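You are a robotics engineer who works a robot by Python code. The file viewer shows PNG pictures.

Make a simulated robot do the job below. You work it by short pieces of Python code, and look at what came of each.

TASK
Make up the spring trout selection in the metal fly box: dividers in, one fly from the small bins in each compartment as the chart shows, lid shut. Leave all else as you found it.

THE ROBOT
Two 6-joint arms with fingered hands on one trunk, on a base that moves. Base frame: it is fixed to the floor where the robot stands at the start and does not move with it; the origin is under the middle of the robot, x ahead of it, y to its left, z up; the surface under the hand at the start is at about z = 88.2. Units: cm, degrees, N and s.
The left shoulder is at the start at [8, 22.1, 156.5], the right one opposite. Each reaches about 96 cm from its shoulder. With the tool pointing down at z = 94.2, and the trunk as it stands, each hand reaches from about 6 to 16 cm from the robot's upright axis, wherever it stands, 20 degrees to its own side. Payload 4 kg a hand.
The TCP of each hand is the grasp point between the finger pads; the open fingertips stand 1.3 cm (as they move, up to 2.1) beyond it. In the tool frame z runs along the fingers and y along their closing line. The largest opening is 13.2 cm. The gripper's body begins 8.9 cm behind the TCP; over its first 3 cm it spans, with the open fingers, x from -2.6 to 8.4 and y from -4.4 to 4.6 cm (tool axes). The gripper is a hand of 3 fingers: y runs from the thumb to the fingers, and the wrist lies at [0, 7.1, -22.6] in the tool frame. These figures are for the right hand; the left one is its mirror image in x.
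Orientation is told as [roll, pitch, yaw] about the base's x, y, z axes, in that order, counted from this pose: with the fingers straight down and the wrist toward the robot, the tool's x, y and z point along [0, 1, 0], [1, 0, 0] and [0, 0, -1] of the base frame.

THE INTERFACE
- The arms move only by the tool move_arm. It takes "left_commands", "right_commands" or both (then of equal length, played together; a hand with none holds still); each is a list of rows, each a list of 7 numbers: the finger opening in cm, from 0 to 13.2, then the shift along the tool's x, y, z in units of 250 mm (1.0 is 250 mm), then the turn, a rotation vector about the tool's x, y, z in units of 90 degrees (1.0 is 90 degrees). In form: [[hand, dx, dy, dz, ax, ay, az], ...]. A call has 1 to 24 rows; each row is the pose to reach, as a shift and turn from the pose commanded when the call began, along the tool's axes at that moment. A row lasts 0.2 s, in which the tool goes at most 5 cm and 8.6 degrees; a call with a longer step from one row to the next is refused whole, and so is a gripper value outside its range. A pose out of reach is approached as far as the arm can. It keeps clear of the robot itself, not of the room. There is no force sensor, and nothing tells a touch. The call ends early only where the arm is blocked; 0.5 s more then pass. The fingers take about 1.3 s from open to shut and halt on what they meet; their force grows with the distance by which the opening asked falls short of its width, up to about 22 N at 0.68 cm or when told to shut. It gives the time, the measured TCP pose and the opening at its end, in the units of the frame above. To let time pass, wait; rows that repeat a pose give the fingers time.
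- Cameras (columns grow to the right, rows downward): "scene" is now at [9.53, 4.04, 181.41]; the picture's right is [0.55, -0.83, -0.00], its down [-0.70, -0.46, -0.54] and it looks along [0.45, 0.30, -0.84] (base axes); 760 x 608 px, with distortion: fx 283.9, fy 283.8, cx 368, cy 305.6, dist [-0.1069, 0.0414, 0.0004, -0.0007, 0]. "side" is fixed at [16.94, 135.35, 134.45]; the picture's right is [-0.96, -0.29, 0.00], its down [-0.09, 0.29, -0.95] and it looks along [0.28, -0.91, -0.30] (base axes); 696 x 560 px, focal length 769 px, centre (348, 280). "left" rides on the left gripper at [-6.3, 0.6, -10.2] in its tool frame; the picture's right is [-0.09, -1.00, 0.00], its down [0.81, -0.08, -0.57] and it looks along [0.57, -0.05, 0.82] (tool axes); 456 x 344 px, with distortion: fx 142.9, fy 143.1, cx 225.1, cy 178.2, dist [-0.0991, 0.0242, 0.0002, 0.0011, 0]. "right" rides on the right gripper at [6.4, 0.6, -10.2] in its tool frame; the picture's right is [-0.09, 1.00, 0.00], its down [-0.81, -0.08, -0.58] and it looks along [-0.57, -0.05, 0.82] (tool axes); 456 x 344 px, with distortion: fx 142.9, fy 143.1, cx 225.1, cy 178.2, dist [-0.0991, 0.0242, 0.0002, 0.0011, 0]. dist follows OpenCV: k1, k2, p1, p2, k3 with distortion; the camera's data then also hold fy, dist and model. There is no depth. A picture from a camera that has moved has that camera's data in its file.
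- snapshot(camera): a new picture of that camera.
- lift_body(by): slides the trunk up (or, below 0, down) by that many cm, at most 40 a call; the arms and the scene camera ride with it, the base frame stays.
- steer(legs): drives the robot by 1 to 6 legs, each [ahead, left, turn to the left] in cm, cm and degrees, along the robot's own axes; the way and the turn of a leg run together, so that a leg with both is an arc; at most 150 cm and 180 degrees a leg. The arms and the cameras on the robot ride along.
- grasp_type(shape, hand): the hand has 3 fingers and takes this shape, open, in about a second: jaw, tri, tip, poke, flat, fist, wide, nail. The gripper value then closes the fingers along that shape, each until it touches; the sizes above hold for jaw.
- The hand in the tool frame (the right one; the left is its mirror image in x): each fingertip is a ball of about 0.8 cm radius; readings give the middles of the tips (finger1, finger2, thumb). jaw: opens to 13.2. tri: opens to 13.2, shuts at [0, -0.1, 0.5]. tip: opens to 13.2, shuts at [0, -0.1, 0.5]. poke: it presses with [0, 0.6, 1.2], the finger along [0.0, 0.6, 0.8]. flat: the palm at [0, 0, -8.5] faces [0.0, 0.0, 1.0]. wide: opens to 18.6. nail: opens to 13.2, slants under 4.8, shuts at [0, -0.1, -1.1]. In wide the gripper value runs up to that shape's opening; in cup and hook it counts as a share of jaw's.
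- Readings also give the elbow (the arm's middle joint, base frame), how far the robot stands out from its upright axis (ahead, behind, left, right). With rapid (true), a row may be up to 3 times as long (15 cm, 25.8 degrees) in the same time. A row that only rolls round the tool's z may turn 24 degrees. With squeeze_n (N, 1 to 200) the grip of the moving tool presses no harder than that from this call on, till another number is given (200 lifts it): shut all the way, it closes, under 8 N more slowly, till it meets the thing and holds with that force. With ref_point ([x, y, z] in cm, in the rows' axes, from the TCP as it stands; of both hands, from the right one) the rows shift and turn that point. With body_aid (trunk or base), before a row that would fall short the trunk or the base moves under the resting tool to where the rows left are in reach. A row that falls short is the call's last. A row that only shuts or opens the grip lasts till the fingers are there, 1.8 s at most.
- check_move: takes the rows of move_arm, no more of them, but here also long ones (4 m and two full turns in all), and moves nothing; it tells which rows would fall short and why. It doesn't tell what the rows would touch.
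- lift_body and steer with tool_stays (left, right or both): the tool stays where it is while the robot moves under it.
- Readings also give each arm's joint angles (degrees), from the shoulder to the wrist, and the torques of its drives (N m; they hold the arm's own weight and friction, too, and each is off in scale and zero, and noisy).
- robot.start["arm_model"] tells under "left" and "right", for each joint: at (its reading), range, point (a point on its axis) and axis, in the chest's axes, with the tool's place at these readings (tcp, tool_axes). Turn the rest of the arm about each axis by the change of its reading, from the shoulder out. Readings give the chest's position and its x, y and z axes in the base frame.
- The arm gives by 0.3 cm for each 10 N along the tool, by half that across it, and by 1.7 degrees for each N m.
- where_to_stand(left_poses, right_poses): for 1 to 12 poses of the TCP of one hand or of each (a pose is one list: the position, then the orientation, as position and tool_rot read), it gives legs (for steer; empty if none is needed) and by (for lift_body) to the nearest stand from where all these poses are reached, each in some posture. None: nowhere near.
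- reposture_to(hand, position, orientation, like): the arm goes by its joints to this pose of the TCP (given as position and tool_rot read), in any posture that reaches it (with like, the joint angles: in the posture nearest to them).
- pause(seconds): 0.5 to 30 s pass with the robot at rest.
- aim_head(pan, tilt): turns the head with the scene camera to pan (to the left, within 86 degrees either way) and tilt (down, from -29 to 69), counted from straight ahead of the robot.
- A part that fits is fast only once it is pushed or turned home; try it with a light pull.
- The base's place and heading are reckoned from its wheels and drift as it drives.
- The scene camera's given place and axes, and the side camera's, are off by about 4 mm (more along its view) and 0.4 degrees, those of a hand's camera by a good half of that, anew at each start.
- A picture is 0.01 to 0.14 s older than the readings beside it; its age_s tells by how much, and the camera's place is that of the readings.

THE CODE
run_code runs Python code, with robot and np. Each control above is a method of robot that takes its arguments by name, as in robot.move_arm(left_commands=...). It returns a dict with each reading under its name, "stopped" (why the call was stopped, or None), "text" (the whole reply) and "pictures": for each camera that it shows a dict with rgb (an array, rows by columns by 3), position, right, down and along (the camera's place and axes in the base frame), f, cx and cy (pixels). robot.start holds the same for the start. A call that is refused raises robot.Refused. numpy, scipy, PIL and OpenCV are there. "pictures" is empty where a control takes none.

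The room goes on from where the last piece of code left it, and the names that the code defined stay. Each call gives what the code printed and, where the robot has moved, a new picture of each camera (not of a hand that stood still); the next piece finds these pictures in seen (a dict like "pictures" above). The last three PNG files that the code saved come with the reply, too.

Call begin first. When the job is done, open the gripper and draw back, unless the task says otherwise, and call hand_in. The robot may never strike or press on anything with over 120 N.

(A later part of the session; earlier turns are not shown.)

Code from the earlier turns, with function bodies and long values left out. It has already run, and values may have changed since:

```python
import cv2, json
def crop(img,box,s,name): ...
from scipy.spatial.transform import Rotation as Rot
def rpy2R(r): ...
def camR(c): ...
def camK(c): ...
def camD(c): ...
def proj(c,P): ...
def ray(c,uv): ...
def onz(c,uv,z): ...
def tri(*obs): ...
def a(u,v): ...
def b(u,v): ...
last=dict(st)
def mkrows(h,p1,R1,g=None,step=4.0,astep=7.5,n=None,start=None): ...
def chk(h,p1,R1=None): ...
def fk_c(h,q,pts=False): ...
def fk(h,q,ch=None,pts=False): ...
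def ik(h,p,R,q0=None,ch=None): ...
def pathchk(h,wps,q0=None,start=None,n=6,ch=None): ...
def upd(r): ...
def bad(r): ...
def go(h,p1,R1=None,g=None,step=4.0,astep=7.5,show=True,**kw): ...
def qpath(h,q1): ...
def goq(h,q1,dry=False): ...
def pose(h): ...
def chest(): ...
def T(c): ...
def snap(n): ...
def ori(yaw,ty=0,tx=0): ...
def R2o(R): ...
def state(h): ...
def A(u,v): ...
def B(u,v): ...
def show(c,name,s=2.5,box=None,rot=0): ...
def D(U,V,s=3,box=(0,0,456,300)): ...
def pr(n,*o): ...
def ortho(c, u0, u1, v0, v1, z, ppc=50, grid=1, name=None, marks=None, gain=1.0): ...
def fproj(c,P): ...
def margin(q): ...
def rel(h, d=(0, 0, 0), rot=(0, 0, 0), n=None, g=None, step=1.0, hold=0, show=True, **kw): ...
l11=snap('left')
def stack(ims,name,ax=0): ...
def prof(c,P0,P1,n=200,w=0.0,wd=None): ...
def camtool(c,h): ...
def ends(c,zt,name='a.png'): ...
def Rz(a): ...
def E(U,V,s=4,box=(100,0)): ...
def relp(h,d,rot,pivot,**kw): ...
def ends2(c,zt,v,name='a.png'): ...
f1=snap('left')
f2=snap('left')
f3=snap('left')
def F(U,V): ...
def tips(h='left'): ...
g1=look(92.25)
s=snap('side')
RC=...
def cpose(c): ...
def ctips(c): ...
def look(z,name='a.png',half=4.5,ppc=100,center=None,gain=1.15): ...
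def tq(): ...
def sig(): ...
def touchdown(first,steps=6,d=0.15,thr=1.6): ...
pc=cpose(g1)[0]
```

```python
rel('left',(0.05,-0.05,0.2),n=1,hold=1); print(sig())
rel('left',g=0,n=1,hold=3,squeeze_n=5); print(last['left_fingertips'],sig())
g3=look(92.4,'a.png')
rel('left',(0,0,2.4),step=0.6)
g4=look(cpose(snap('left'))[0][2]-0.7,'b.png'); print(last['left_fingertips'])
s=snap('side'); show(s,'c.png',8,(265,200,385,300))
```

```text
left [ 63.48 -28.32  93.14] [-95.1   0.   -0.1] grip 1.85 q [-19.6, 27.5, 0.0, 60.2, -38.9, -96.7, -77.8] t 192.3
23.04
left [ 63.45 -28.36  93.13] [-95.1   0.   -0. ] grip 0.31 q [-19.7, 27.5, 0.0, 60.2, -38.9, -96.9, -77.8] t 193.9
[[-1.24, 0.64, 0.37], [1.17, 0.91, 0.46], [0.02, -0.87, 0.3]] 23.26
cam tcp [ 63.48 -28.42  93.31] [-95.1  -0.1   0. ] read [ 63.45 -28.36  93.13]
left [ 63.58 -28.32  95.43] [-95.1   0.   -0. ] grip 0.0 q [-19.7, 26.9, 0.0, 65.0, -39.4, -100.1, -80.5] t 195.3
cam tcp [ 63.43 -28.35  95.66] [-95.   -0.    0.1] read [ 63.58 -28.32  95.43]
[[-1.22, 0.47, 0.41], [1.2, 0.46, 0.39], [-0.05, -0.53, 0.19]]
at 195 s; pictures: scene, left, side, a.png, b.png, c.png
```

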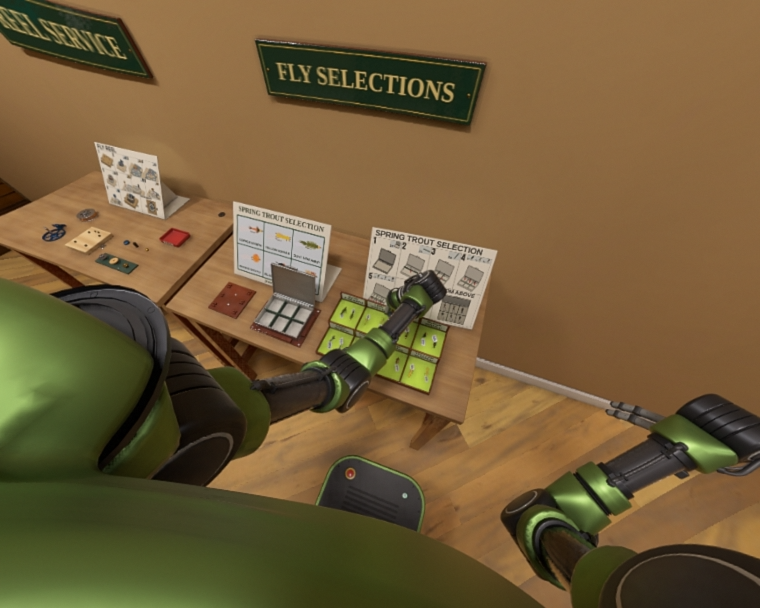

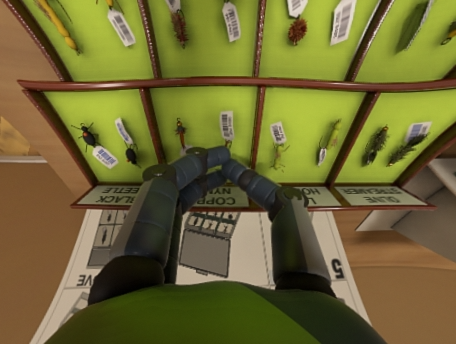

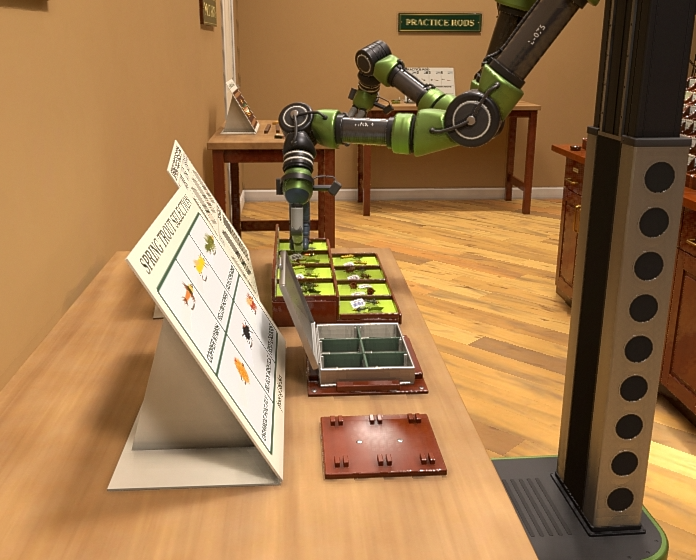

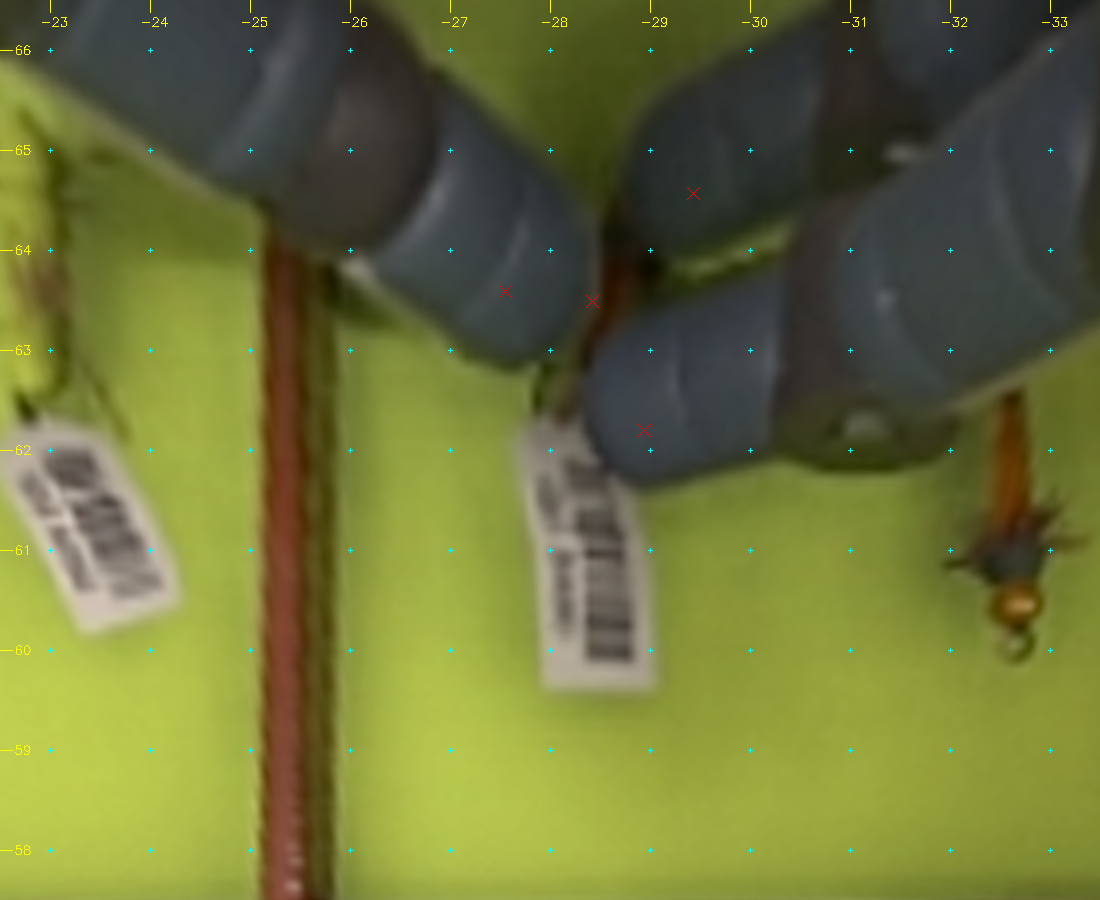

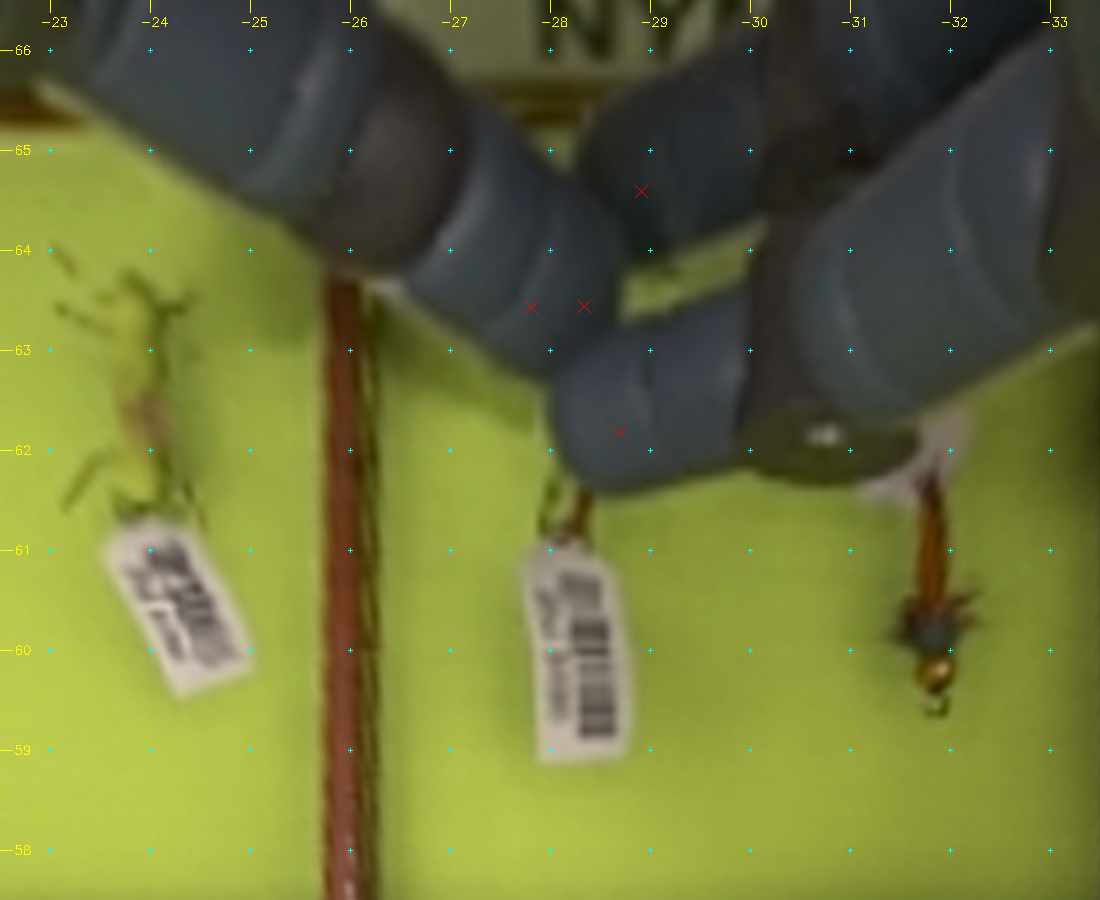

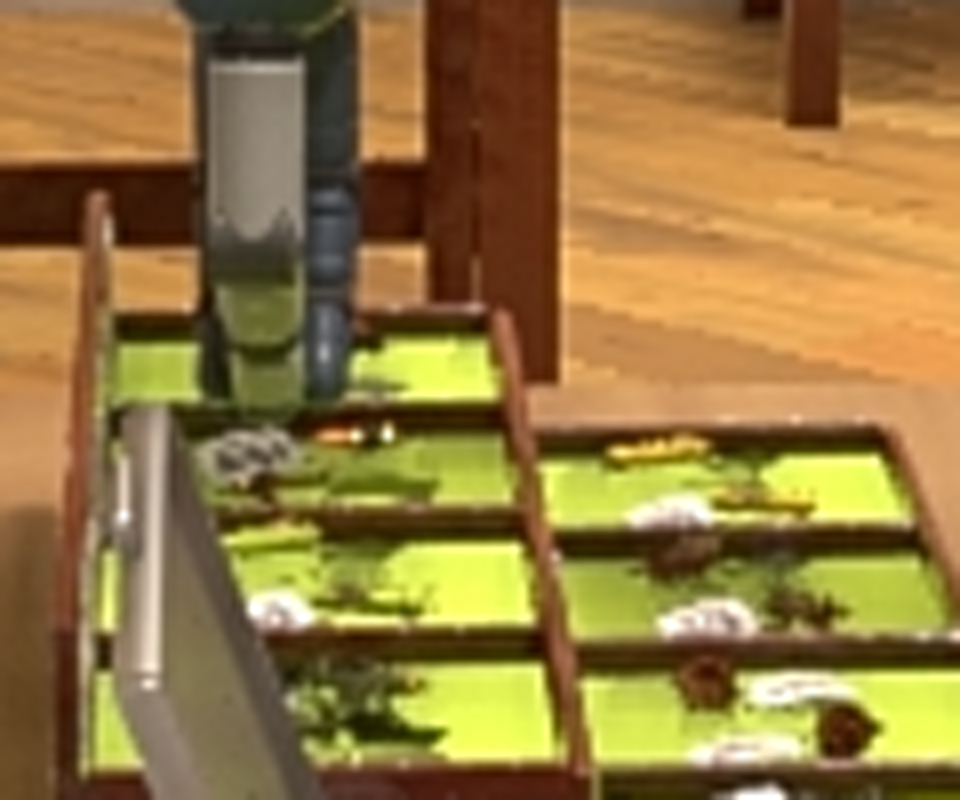

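```python
rel('left',g=1.5,n=1,show=False)
go('left',[55,-20,102],ori(-92,-10))
r=upd(robot.grasp_type(shape='nail',hand='left'))
rel('left',g=1.6,n=1,hold=3)
go('left',[50,5,101],ori(-120,0))
pathchk('left',[([48,20,99],ori(-150))])
```

```text
left [ 54.71 -20.03 102.3 ] [-91.5  -9.9   0.4] grip 1.47 q [-14.3, 5.7, 0.0, 105.5, -43.6, -105.8, -89.1] t 197.7
left [ 54.74 -20.11 102.26] [-91.6  -9.8   0.1] grip 1.54 q [-14.3, 5.6, 0.0, 105.5, -43.5, -105.8, -89.1] t 201.6
left [ 50.4    5.3  100.93] [-120.    -0.3    0.1] grip 1.54 q [24.5, 3.5, 0.0, 106.7, -21.9, -76.3, -146.6] t 204.1
[48. 20. 99.] [-150.    0.   -0.] err 9.64 q [  37.   11.    0.   91.   -9.  -61. -172.] j5 range -73.0 -61.0
at 204 s; pictures: scene, left, side
```

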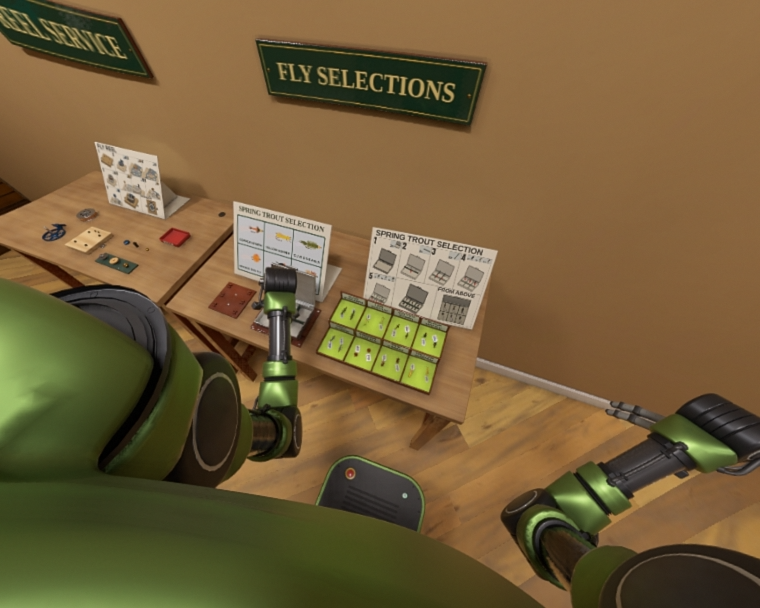

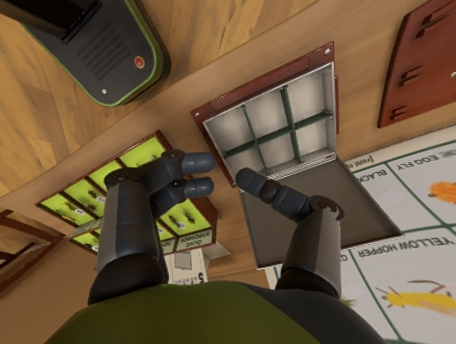

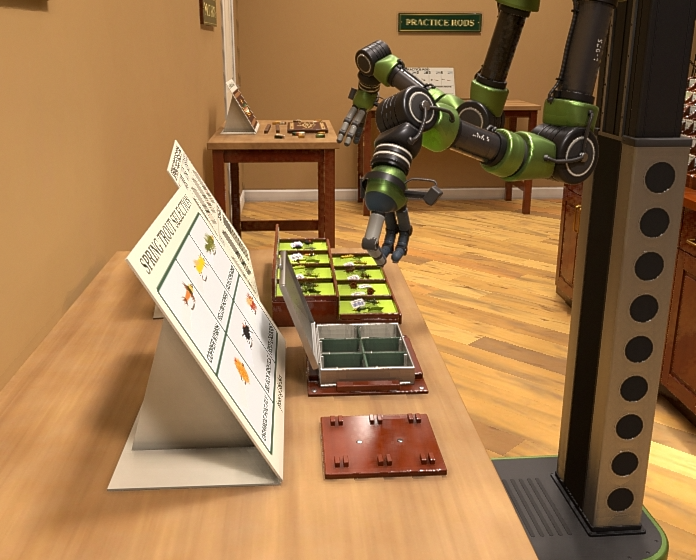

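```python
q1,e=ik('left',np.array([50,32,106.]),ori(-7,-30,15),q0=[45,20,0,70,-20,-100,-50]); print(q1,e)
goq('left',q1,dry=True)
```

```text
[ 50.51  28.38   0.    79.02 -19.99 -97.68 -60.33] 2.2137564224069286e-14
[ 49.94   5.35 101.13] [-120.   -0.    0.]
[ 51.06   7.35 101.09] [-107.   -5.   -5.]
[ 52.12   9.89 101.35] [-94. -10.  -7.]
[ 52.96  12.98 101.86] [-80. -16.  -8.]
[ 53.41  16.61 102.57] [-65. -22.  -6.]
[ 53.33  20.7  103.42] [-50. -27.  -3.]
[ 52.58  25.11 104.39] [-33. -30.   4.]
[ 51.07  29.7  105.45] [-16. -30.  11.]
[ 50.  32. 106.] [ -7. -30.  15.]
at 204 s; pictures: none, as the robot has not moved
```

```python
goq('left',q1)
def sideprof(name=None):
    s=snap('side'); p,R=pose('left')
    ys=np.linspace(-7,7,840); zs=np.linspace(-6,2,480); Y,Z=np.meshgrid(ys,zs)
    P=p+Y[...,None]*R[:,1]+Z[...,None]*R[:,2]
    uv=fproj(s,P.reshape(-1,3)).reshape(480,840,2).astype(np.float32)
    o=np.ascontiguousarray(cv2.remap(s['rgb'],uv[...,0],uv[...,1],cv2.INTER_CUBIC))
    for y in range(-7,8):
        for z in range(-6,3): cv2.drawMarker(o,(int((y+7)*60),int((z+6)*60)),(0,255,255),cv2.MARKER_CROSS,5,1)
    for t in last['left_fingertips']: cv2.circle(o,(int((t[1]+7)*60),int((t[2]+6)*60)),48,(255,0,0),1)
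    d=s['position']-p; print('view dir in tool',R.T@d/np.linalg.norm(d)); return o
o1=sideprof(); rel('left',g=0,n=1,hold=2); o2=sideprof()
stack([o1,o2],'a.png')
```

```text
left [ 50.49  31.87 105.61] [ -7.5 -29.9  14.5] grip 1.54 q [50.4, 27.9, 0.0, 79.5, -19.9, -97.6, -60.6] t 208.4
view dir in tool [1.   0.05 0.03]
left [ 50.49  31.85 105.63] [ -7.5 -29.9  14.5] grip 0.0 q [50.4, 27.9, 0.0, 79.5, -19.9, -97.6, -60.6] t 209.5
view dir in tool [1.   0.04 0.03]
at 210 s; pictures: scene, left, side, a.png
```

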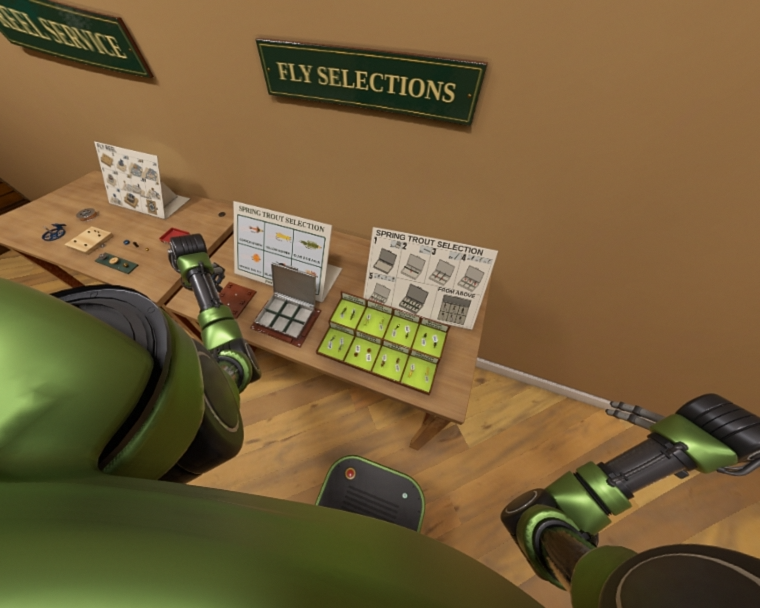

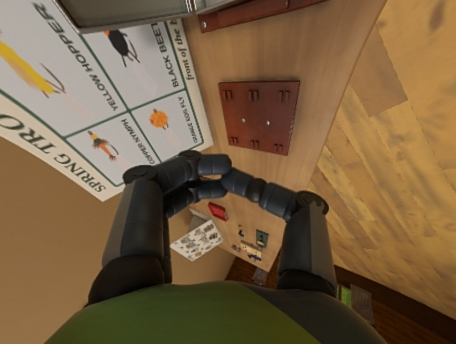

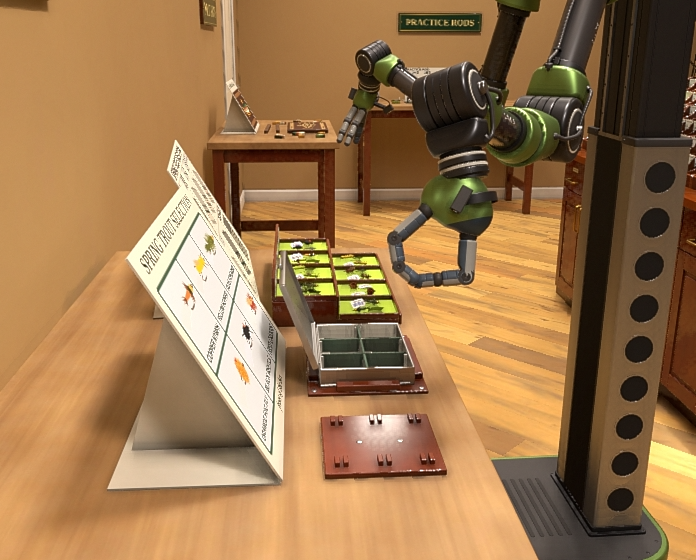

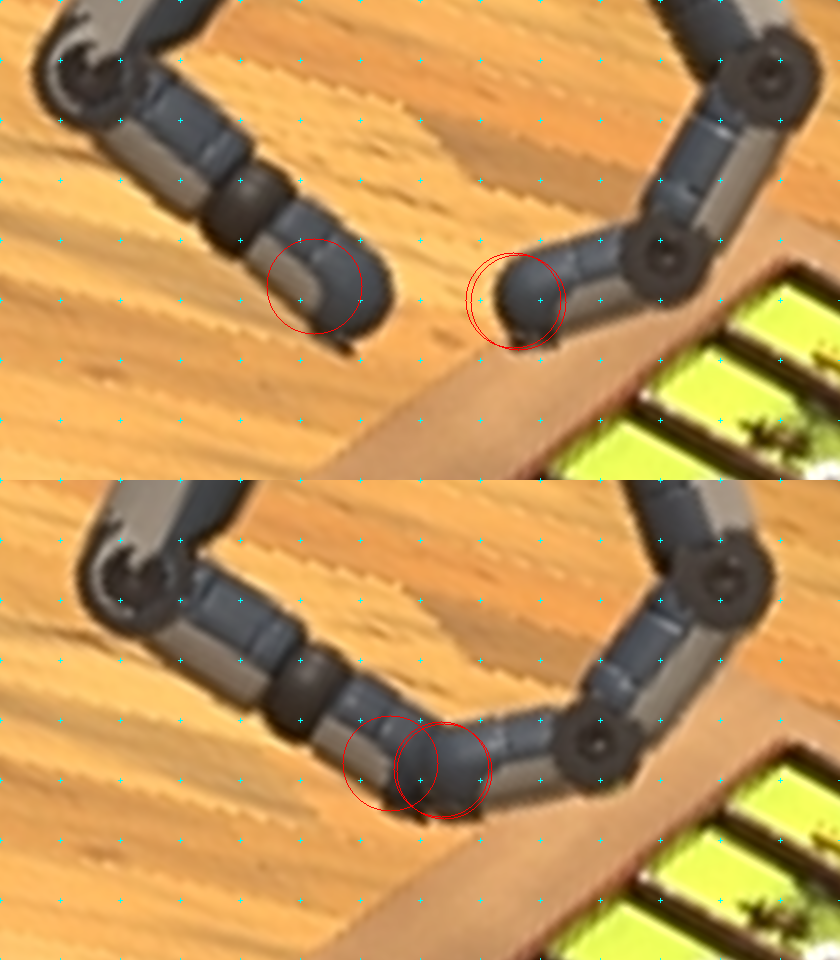

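```python
rel('left',g=1.4,n=1,show=False)
q1,e=ik('left',np.array([52,0,103.]),ori(-92,-8),q0=[15,5,0,100,-35,-90,-110]); goq('left',q1)
go('left',[58,-28,98],ori(-96,-5))
go('left',[63.3,-28.3,95],ori(-100))
go('left',[63.3,-28.3,93.2],ori(-100),step=1)
g5=look(92.2)
```

```text
left [ 52.27  -0.09 102.94] [-91.6  -7.7   0.3] grip 1.38 q [14.6, 4.1, 0.0, 109.0, -36.1, -91.6, -112.5] t 213.9
left [ 58.34 -27.8   97.81] [-96.2  -5.   -0.1] grip 1.38 q [-21.9, 14.9, 0.0, 86.6, -41.6, -104.4, -83.0] t 216.8
left [ 62.94 -28.35  95.03] [-99.9  -0.    0.2] grip 1.38 q [-19.9, 24.9, 0.0, 67.5, -39.9, -97.6, -84.5] t 217.7
left [ 63.08 -28.28  93.04] [-99.9  -0.1   0.2] grip 1.38 q [-19.8, 25.6, 0.0, 63.1, -39.6, -94.6, -82.1] t 219.4
cam tcp [ 63.07 -28.36  93.09] [-100.    -0.1    0.1] read [ 63.08 -28.28  93.04]
at 219 s; pictures: scene, left, side, a.png
```

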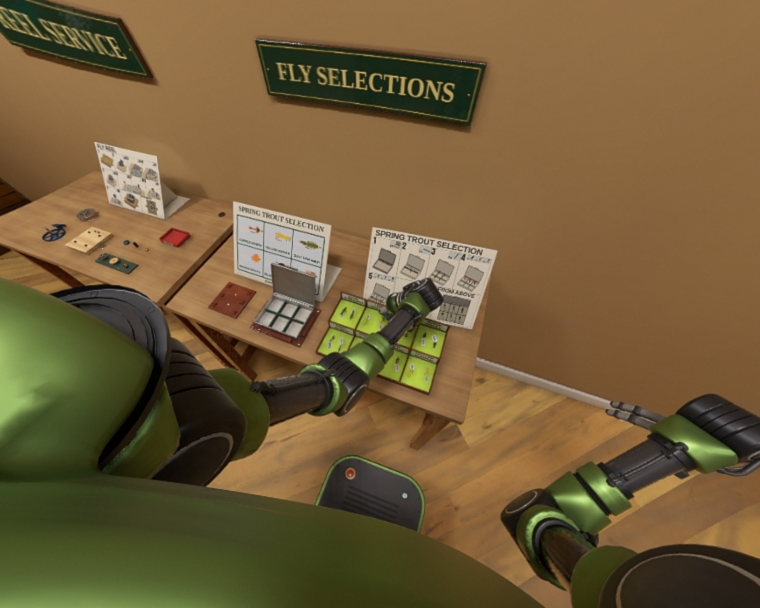

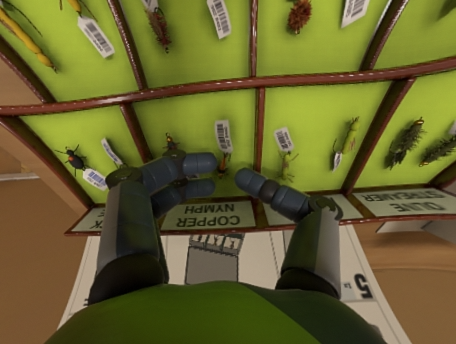

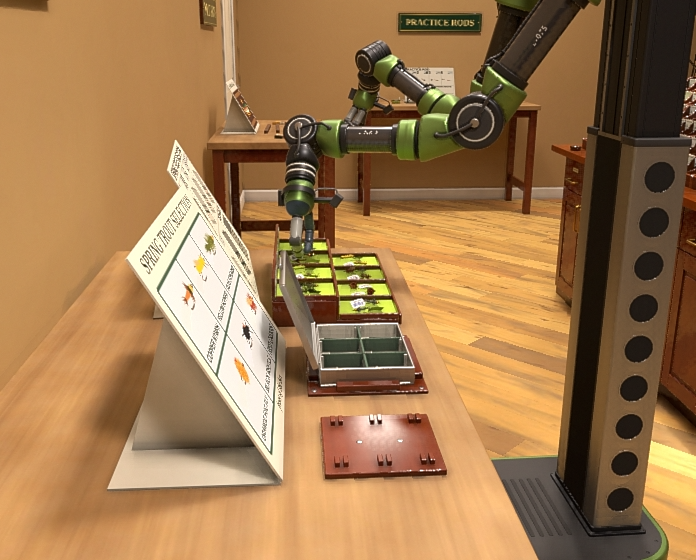

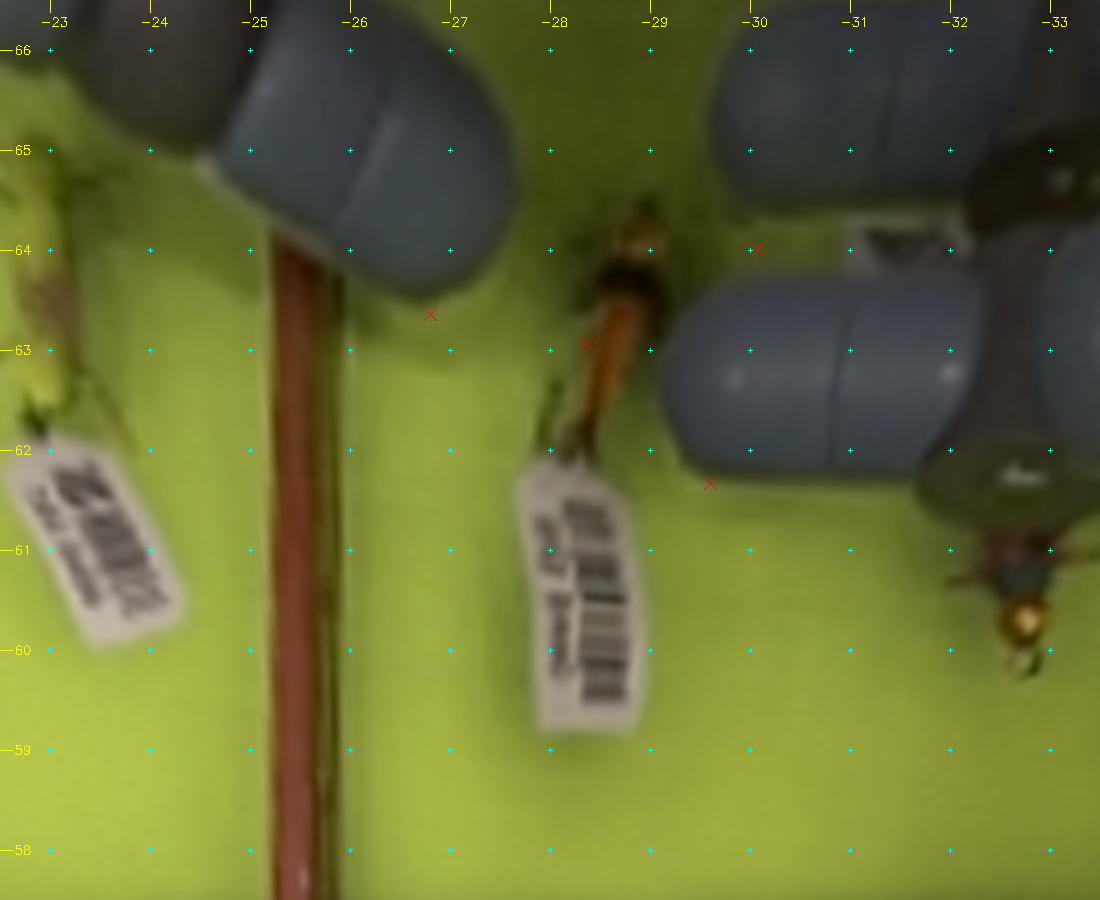

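```python
pc=cpose(g5)[0]
rel('left',(63.05-pc[0],-28.42-pc[1],-0.3),(0,0,-6),n=2)
print(touchdown(0.85,steps=7))
g6=look(92.25); print(last['left_fingertips'])
```

```text
left [ 63.3  -28.44  92.95] [-105.7   -0.    -0.3] grip 1.38 q [-19.9, 24.6, 0.0, 64.3, -39.7, -91.0, -86.6] t 220.3
base 24.09 [ 63.5  -28.45  91.95]
-0.75 [ 63.36 -28.31  91.99]
0.21 [ 63.39 -28.45  91.67]
-0.34 [ 63.33 -28.53  91.54]
-3.41 [ 63.33 -28.51  91.5 ]
True
cam tcp [ 63.22 -28.47  91.56] [-105.8   -0.3   -0.1] read [ 63.33 -28.51  91.5 ]
[[-1.17, 1.46, -1.09], [1.22, 1.53, -1.11], [0.01, -1.59, -1.09]]
at 224 s; pictures: scene, left, side, a.png
```

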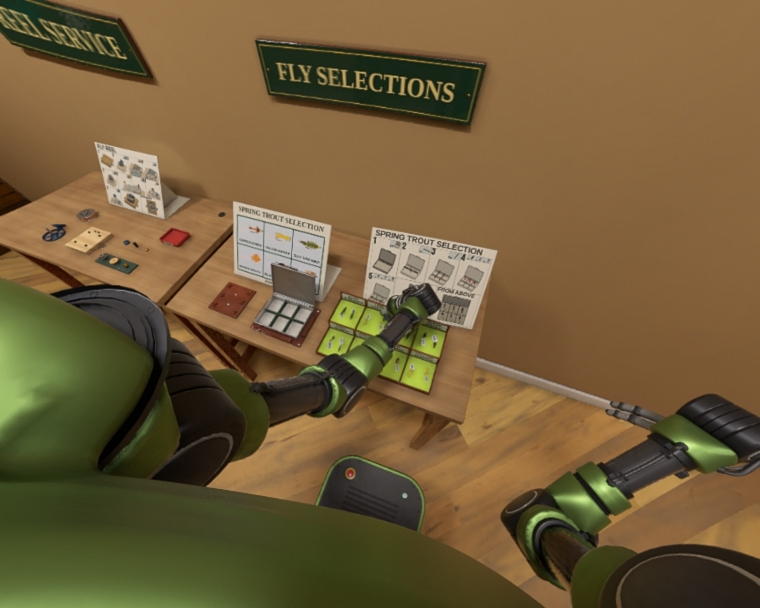

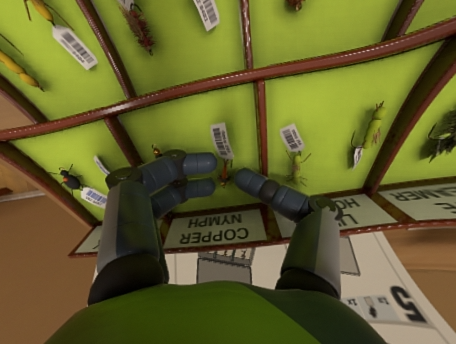

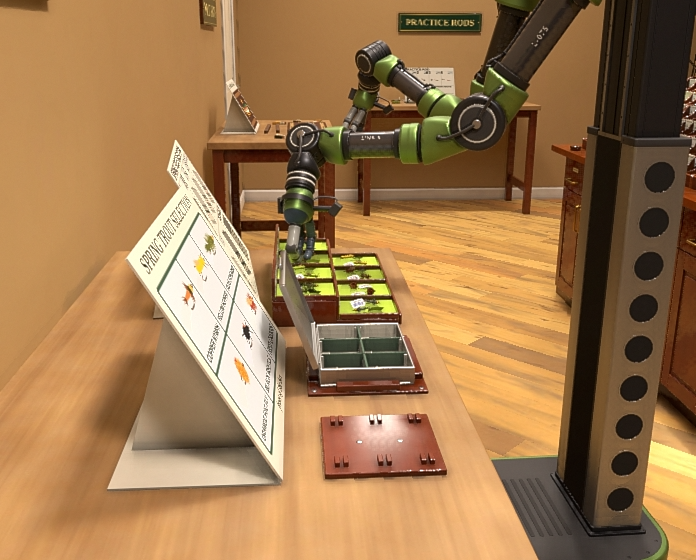

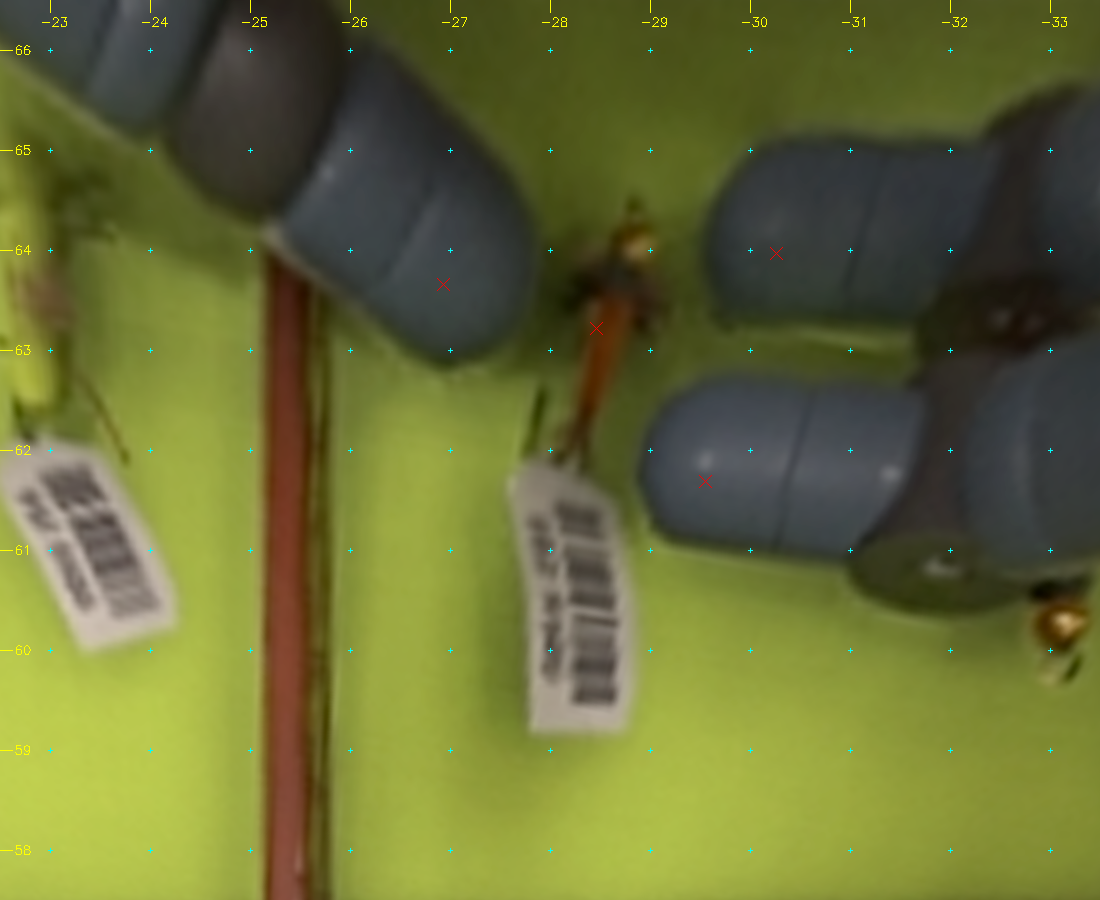

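```python
rel('left',g=0,n=1,hold=3,squeeze_n=5); print(last['left_fingertips'],sig())
g7=look(92.4,'a.png')
rel('left',(0,0,2.4),step=0.8)
g8=look(cpose(snap('left'))[0][2]+0.8,'b.png'); print(last['left_fingertips'])
s=snap('side'); show(s,'c.png',8,(265,200,385,300))
```

```text
left [ 63.4  -28.52  91.56] [-105.7   -0.1   -0.3] grip 0.5 q [-19.9, 25.0, 0.0, 61.4, -39.7, -89.0, -85.0] t 224.8
[[-1.11, 0.98, -1.05], [1.16, 1.19, -1.11], [0.0, -1.0, -1.37]] 21.03
cam tcp [ 63.18 -28.44  91.53] [-105.8   -0.2   -0.1] read [ 63.4  -28.52  91.56]
left [ 63.38 -28.6   93.83] [-105.7   -0.1   -0.3] grip 0.47 q [-19.9, 24.5, 0.0, 66.1, -39.7, -92.2, -87.6] t 225.9
cam tcp [ 63.4  -28.51  93.96] [-105.7   -0.2   -0.3] read [ 63.38 -28.6   93.83]
[[-1.11, 0.98, -1.05], [1.24, 1.11, -1.09], [0.0, -1.0, -1.37]]
at 226 s; pictures: scene, left, side, a.png, b.png, c.png
```

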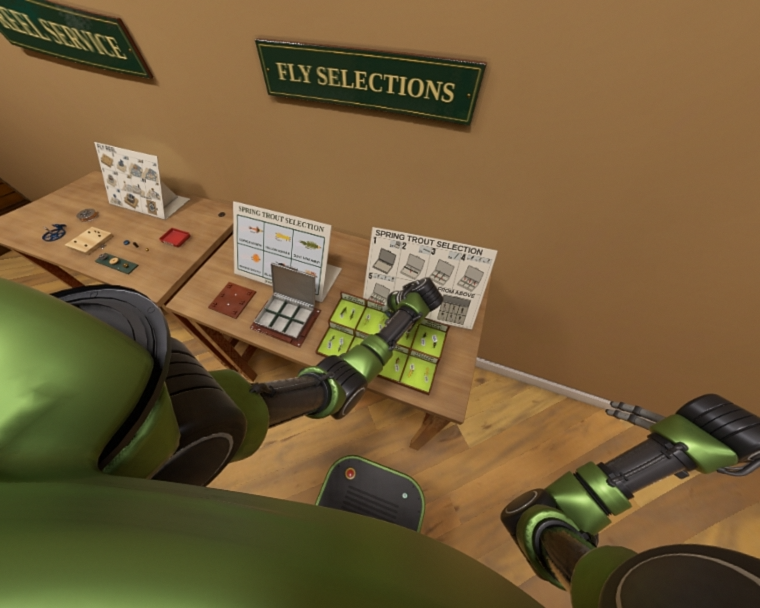

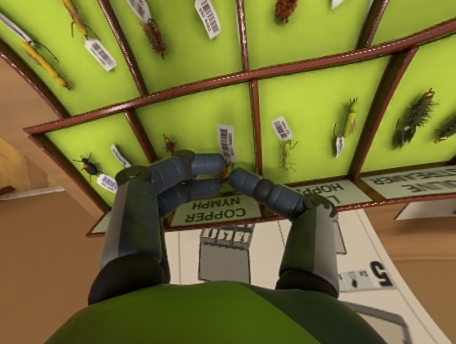

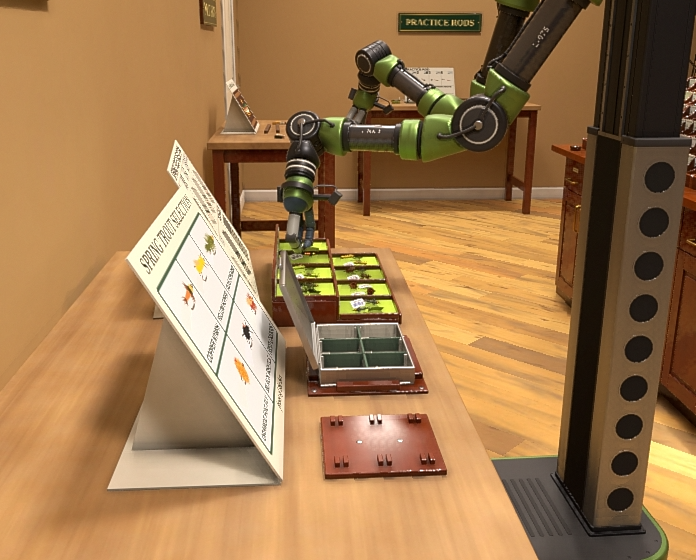

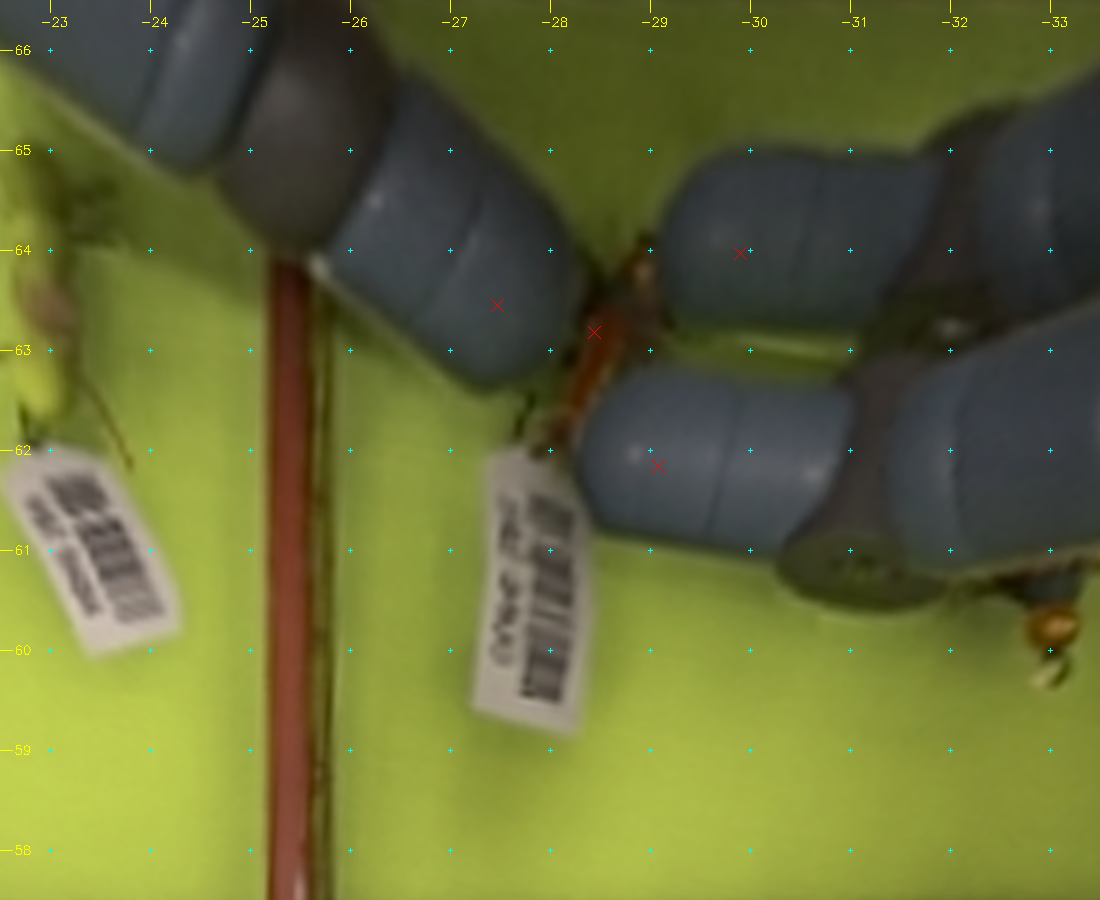

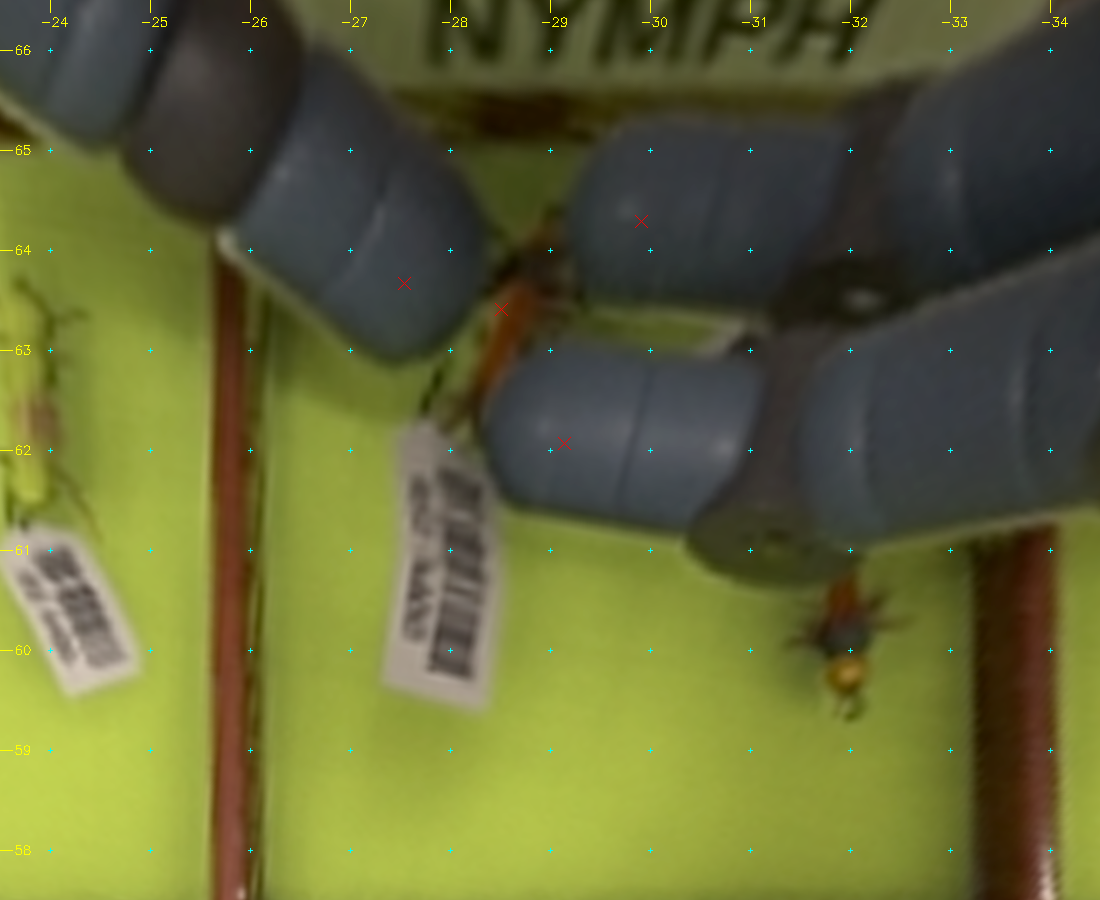

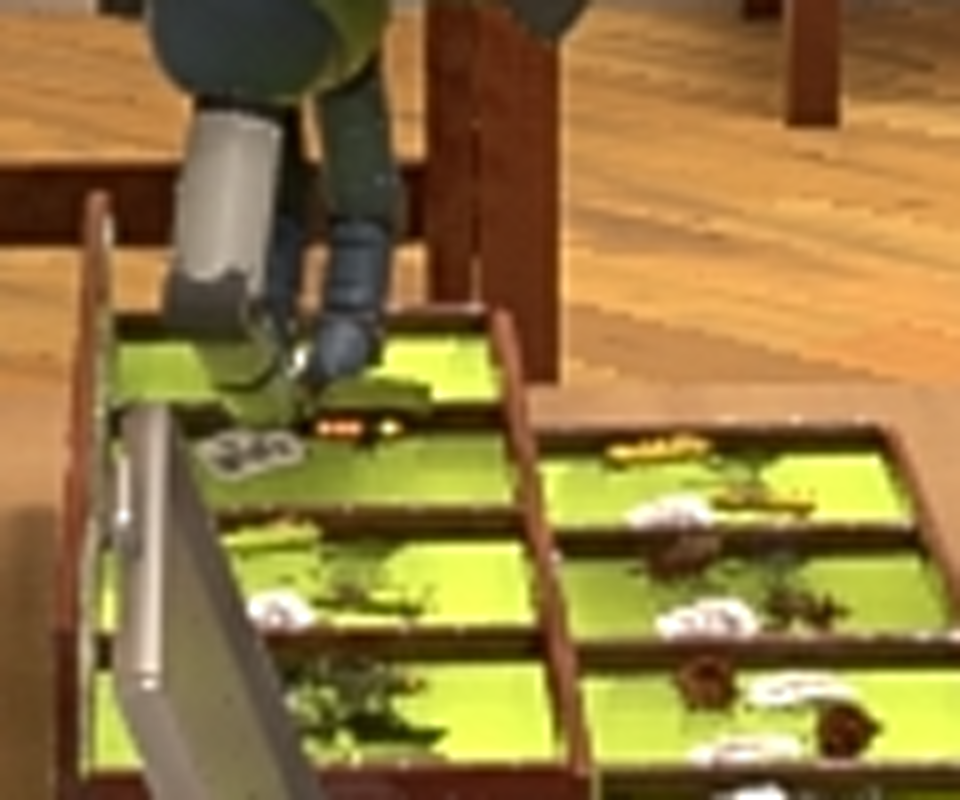

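```python
go('left',[62,-28,96.5],ori(-104),step=1.5)
go('left',[56,-10,97],ori(-103),step=2.5)
go('left',[56,17.3,95],ori(-103),step=2.5)
h1=snap('left'); _=ortho(h1,45,65,-1,23,89.8,50,1,'a.png',marks=list(ctips(h1))); print(last['left_fingertips'])
```

```text
left [ 61.96 -27.76  96.43] [-104.2    0.     0.3] grip 0.47 q [-19.9, 22.2, 0.0, 73.9, -40.5, -97.7, -90.3] t 227.0
left [ 55.92 -10.12  97.09] [-103.2    0.1    0. ] grip 0.44 q [0.2, 8.1, 0.0, 94.5, -38.5, -90.7, -108.9] t 229.1
left [55.99 17.42 94.89] [-102.7   -0.2   -0.2] grip 0.45 q [32.3, 21.6, 0.0, 72.3, -29.1, -65.8, -130.5] t 232.7
[[-1.11, 0.98, -1.05], [1.24, 1.11, -1.09], [0.0, -1.0, -1.37]]
at 233 s; pictures: scene, left, side, a.png
```

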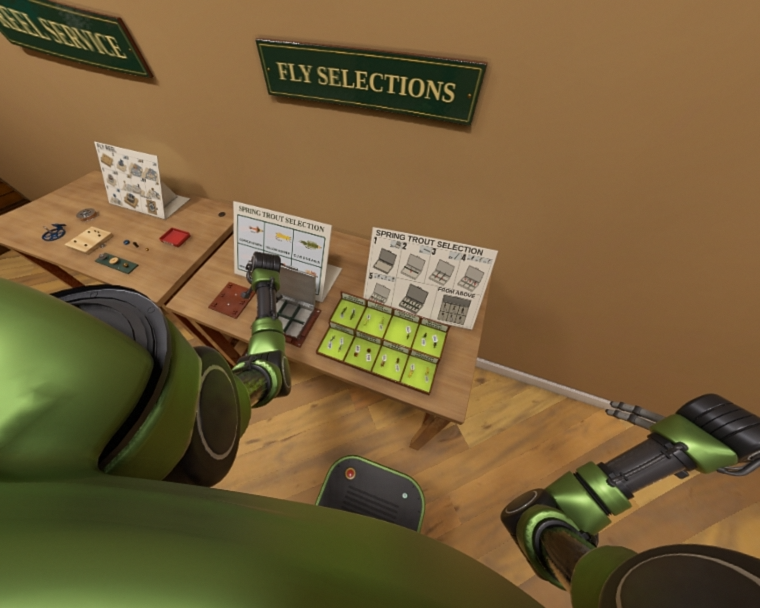

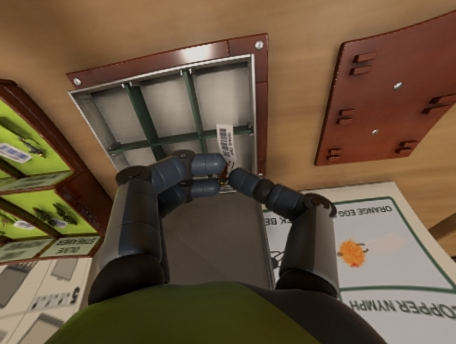

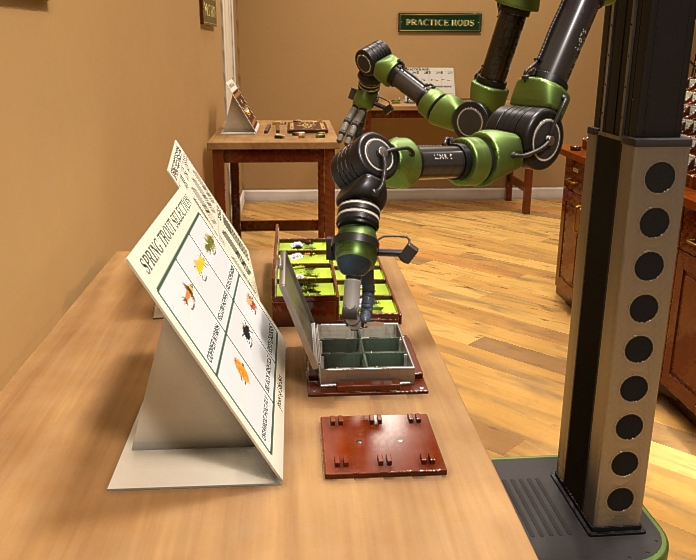

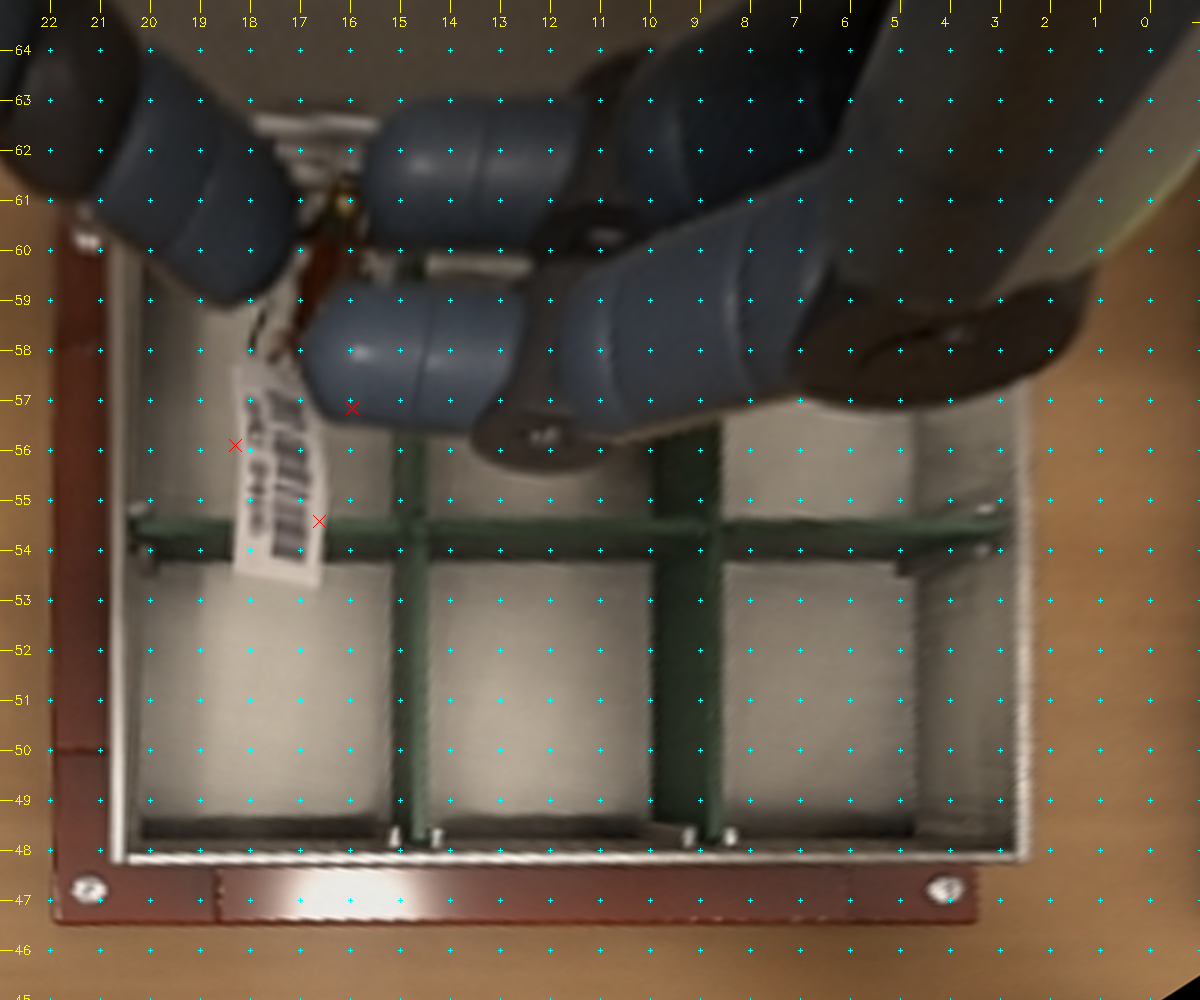

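```python
go('left',[58.6,17.7,91.3],ori(-103),step=1.2)
h2=snap('left'); pc=cpose(h2)[0]; print(pc,sig())
rel('left',(58.95-pc[0],17.75-pc[1],90.1-pc[2]),n=3,hold=1); s0=sig()
rel('left',(0,0,-0.4),n=2,hold=1); print(sig()-s0)
rel('left',(0,0,-0.3),n=2,hold=1); print(sig()-s0)
h3=look(90.0); s=snap('side'); show(s,'b.png',8,(300,290,430,400))
```

```text
left [58.61 17.45 91.21] [-103.2    0.3   -0.2] grip 0.45 q [30.7, 27.1, 0.0, 57.7, -32.1, -58.7, -124.2] t 234.0
[58.69 17.46 91.21] 25.39
left [58.85 17.99 90.12] [-103.2    0.3   -0.2] grip 0.45 q [31.0, 28.6, 0.0, 53.2, -32.9, -56.1, -122.7] t 235.0
left [58.94 17.97 89.84] [-103.2    0.3   -0.2] grip 0.45 q [31.0, 28.7, 0.0, 52.5, -33.1, -55.5, -122.3] t 235.8
-0.9599999999999973
left [58.82 17.92 89.47] [-103.2    0.2   -0.3] grip 0.45 q [31.0, 28.8, 0.0, 51.8, -33.4, -55.0, -121.9] t 236.6
-2.639999999999997
cam tcp [58.72 17.98 89.5 ] [-103.2   -0.    -0.1] read [58.82 17.92 89.47]
at 237 s; pictures: scene, left, side, a.png, b.png
```

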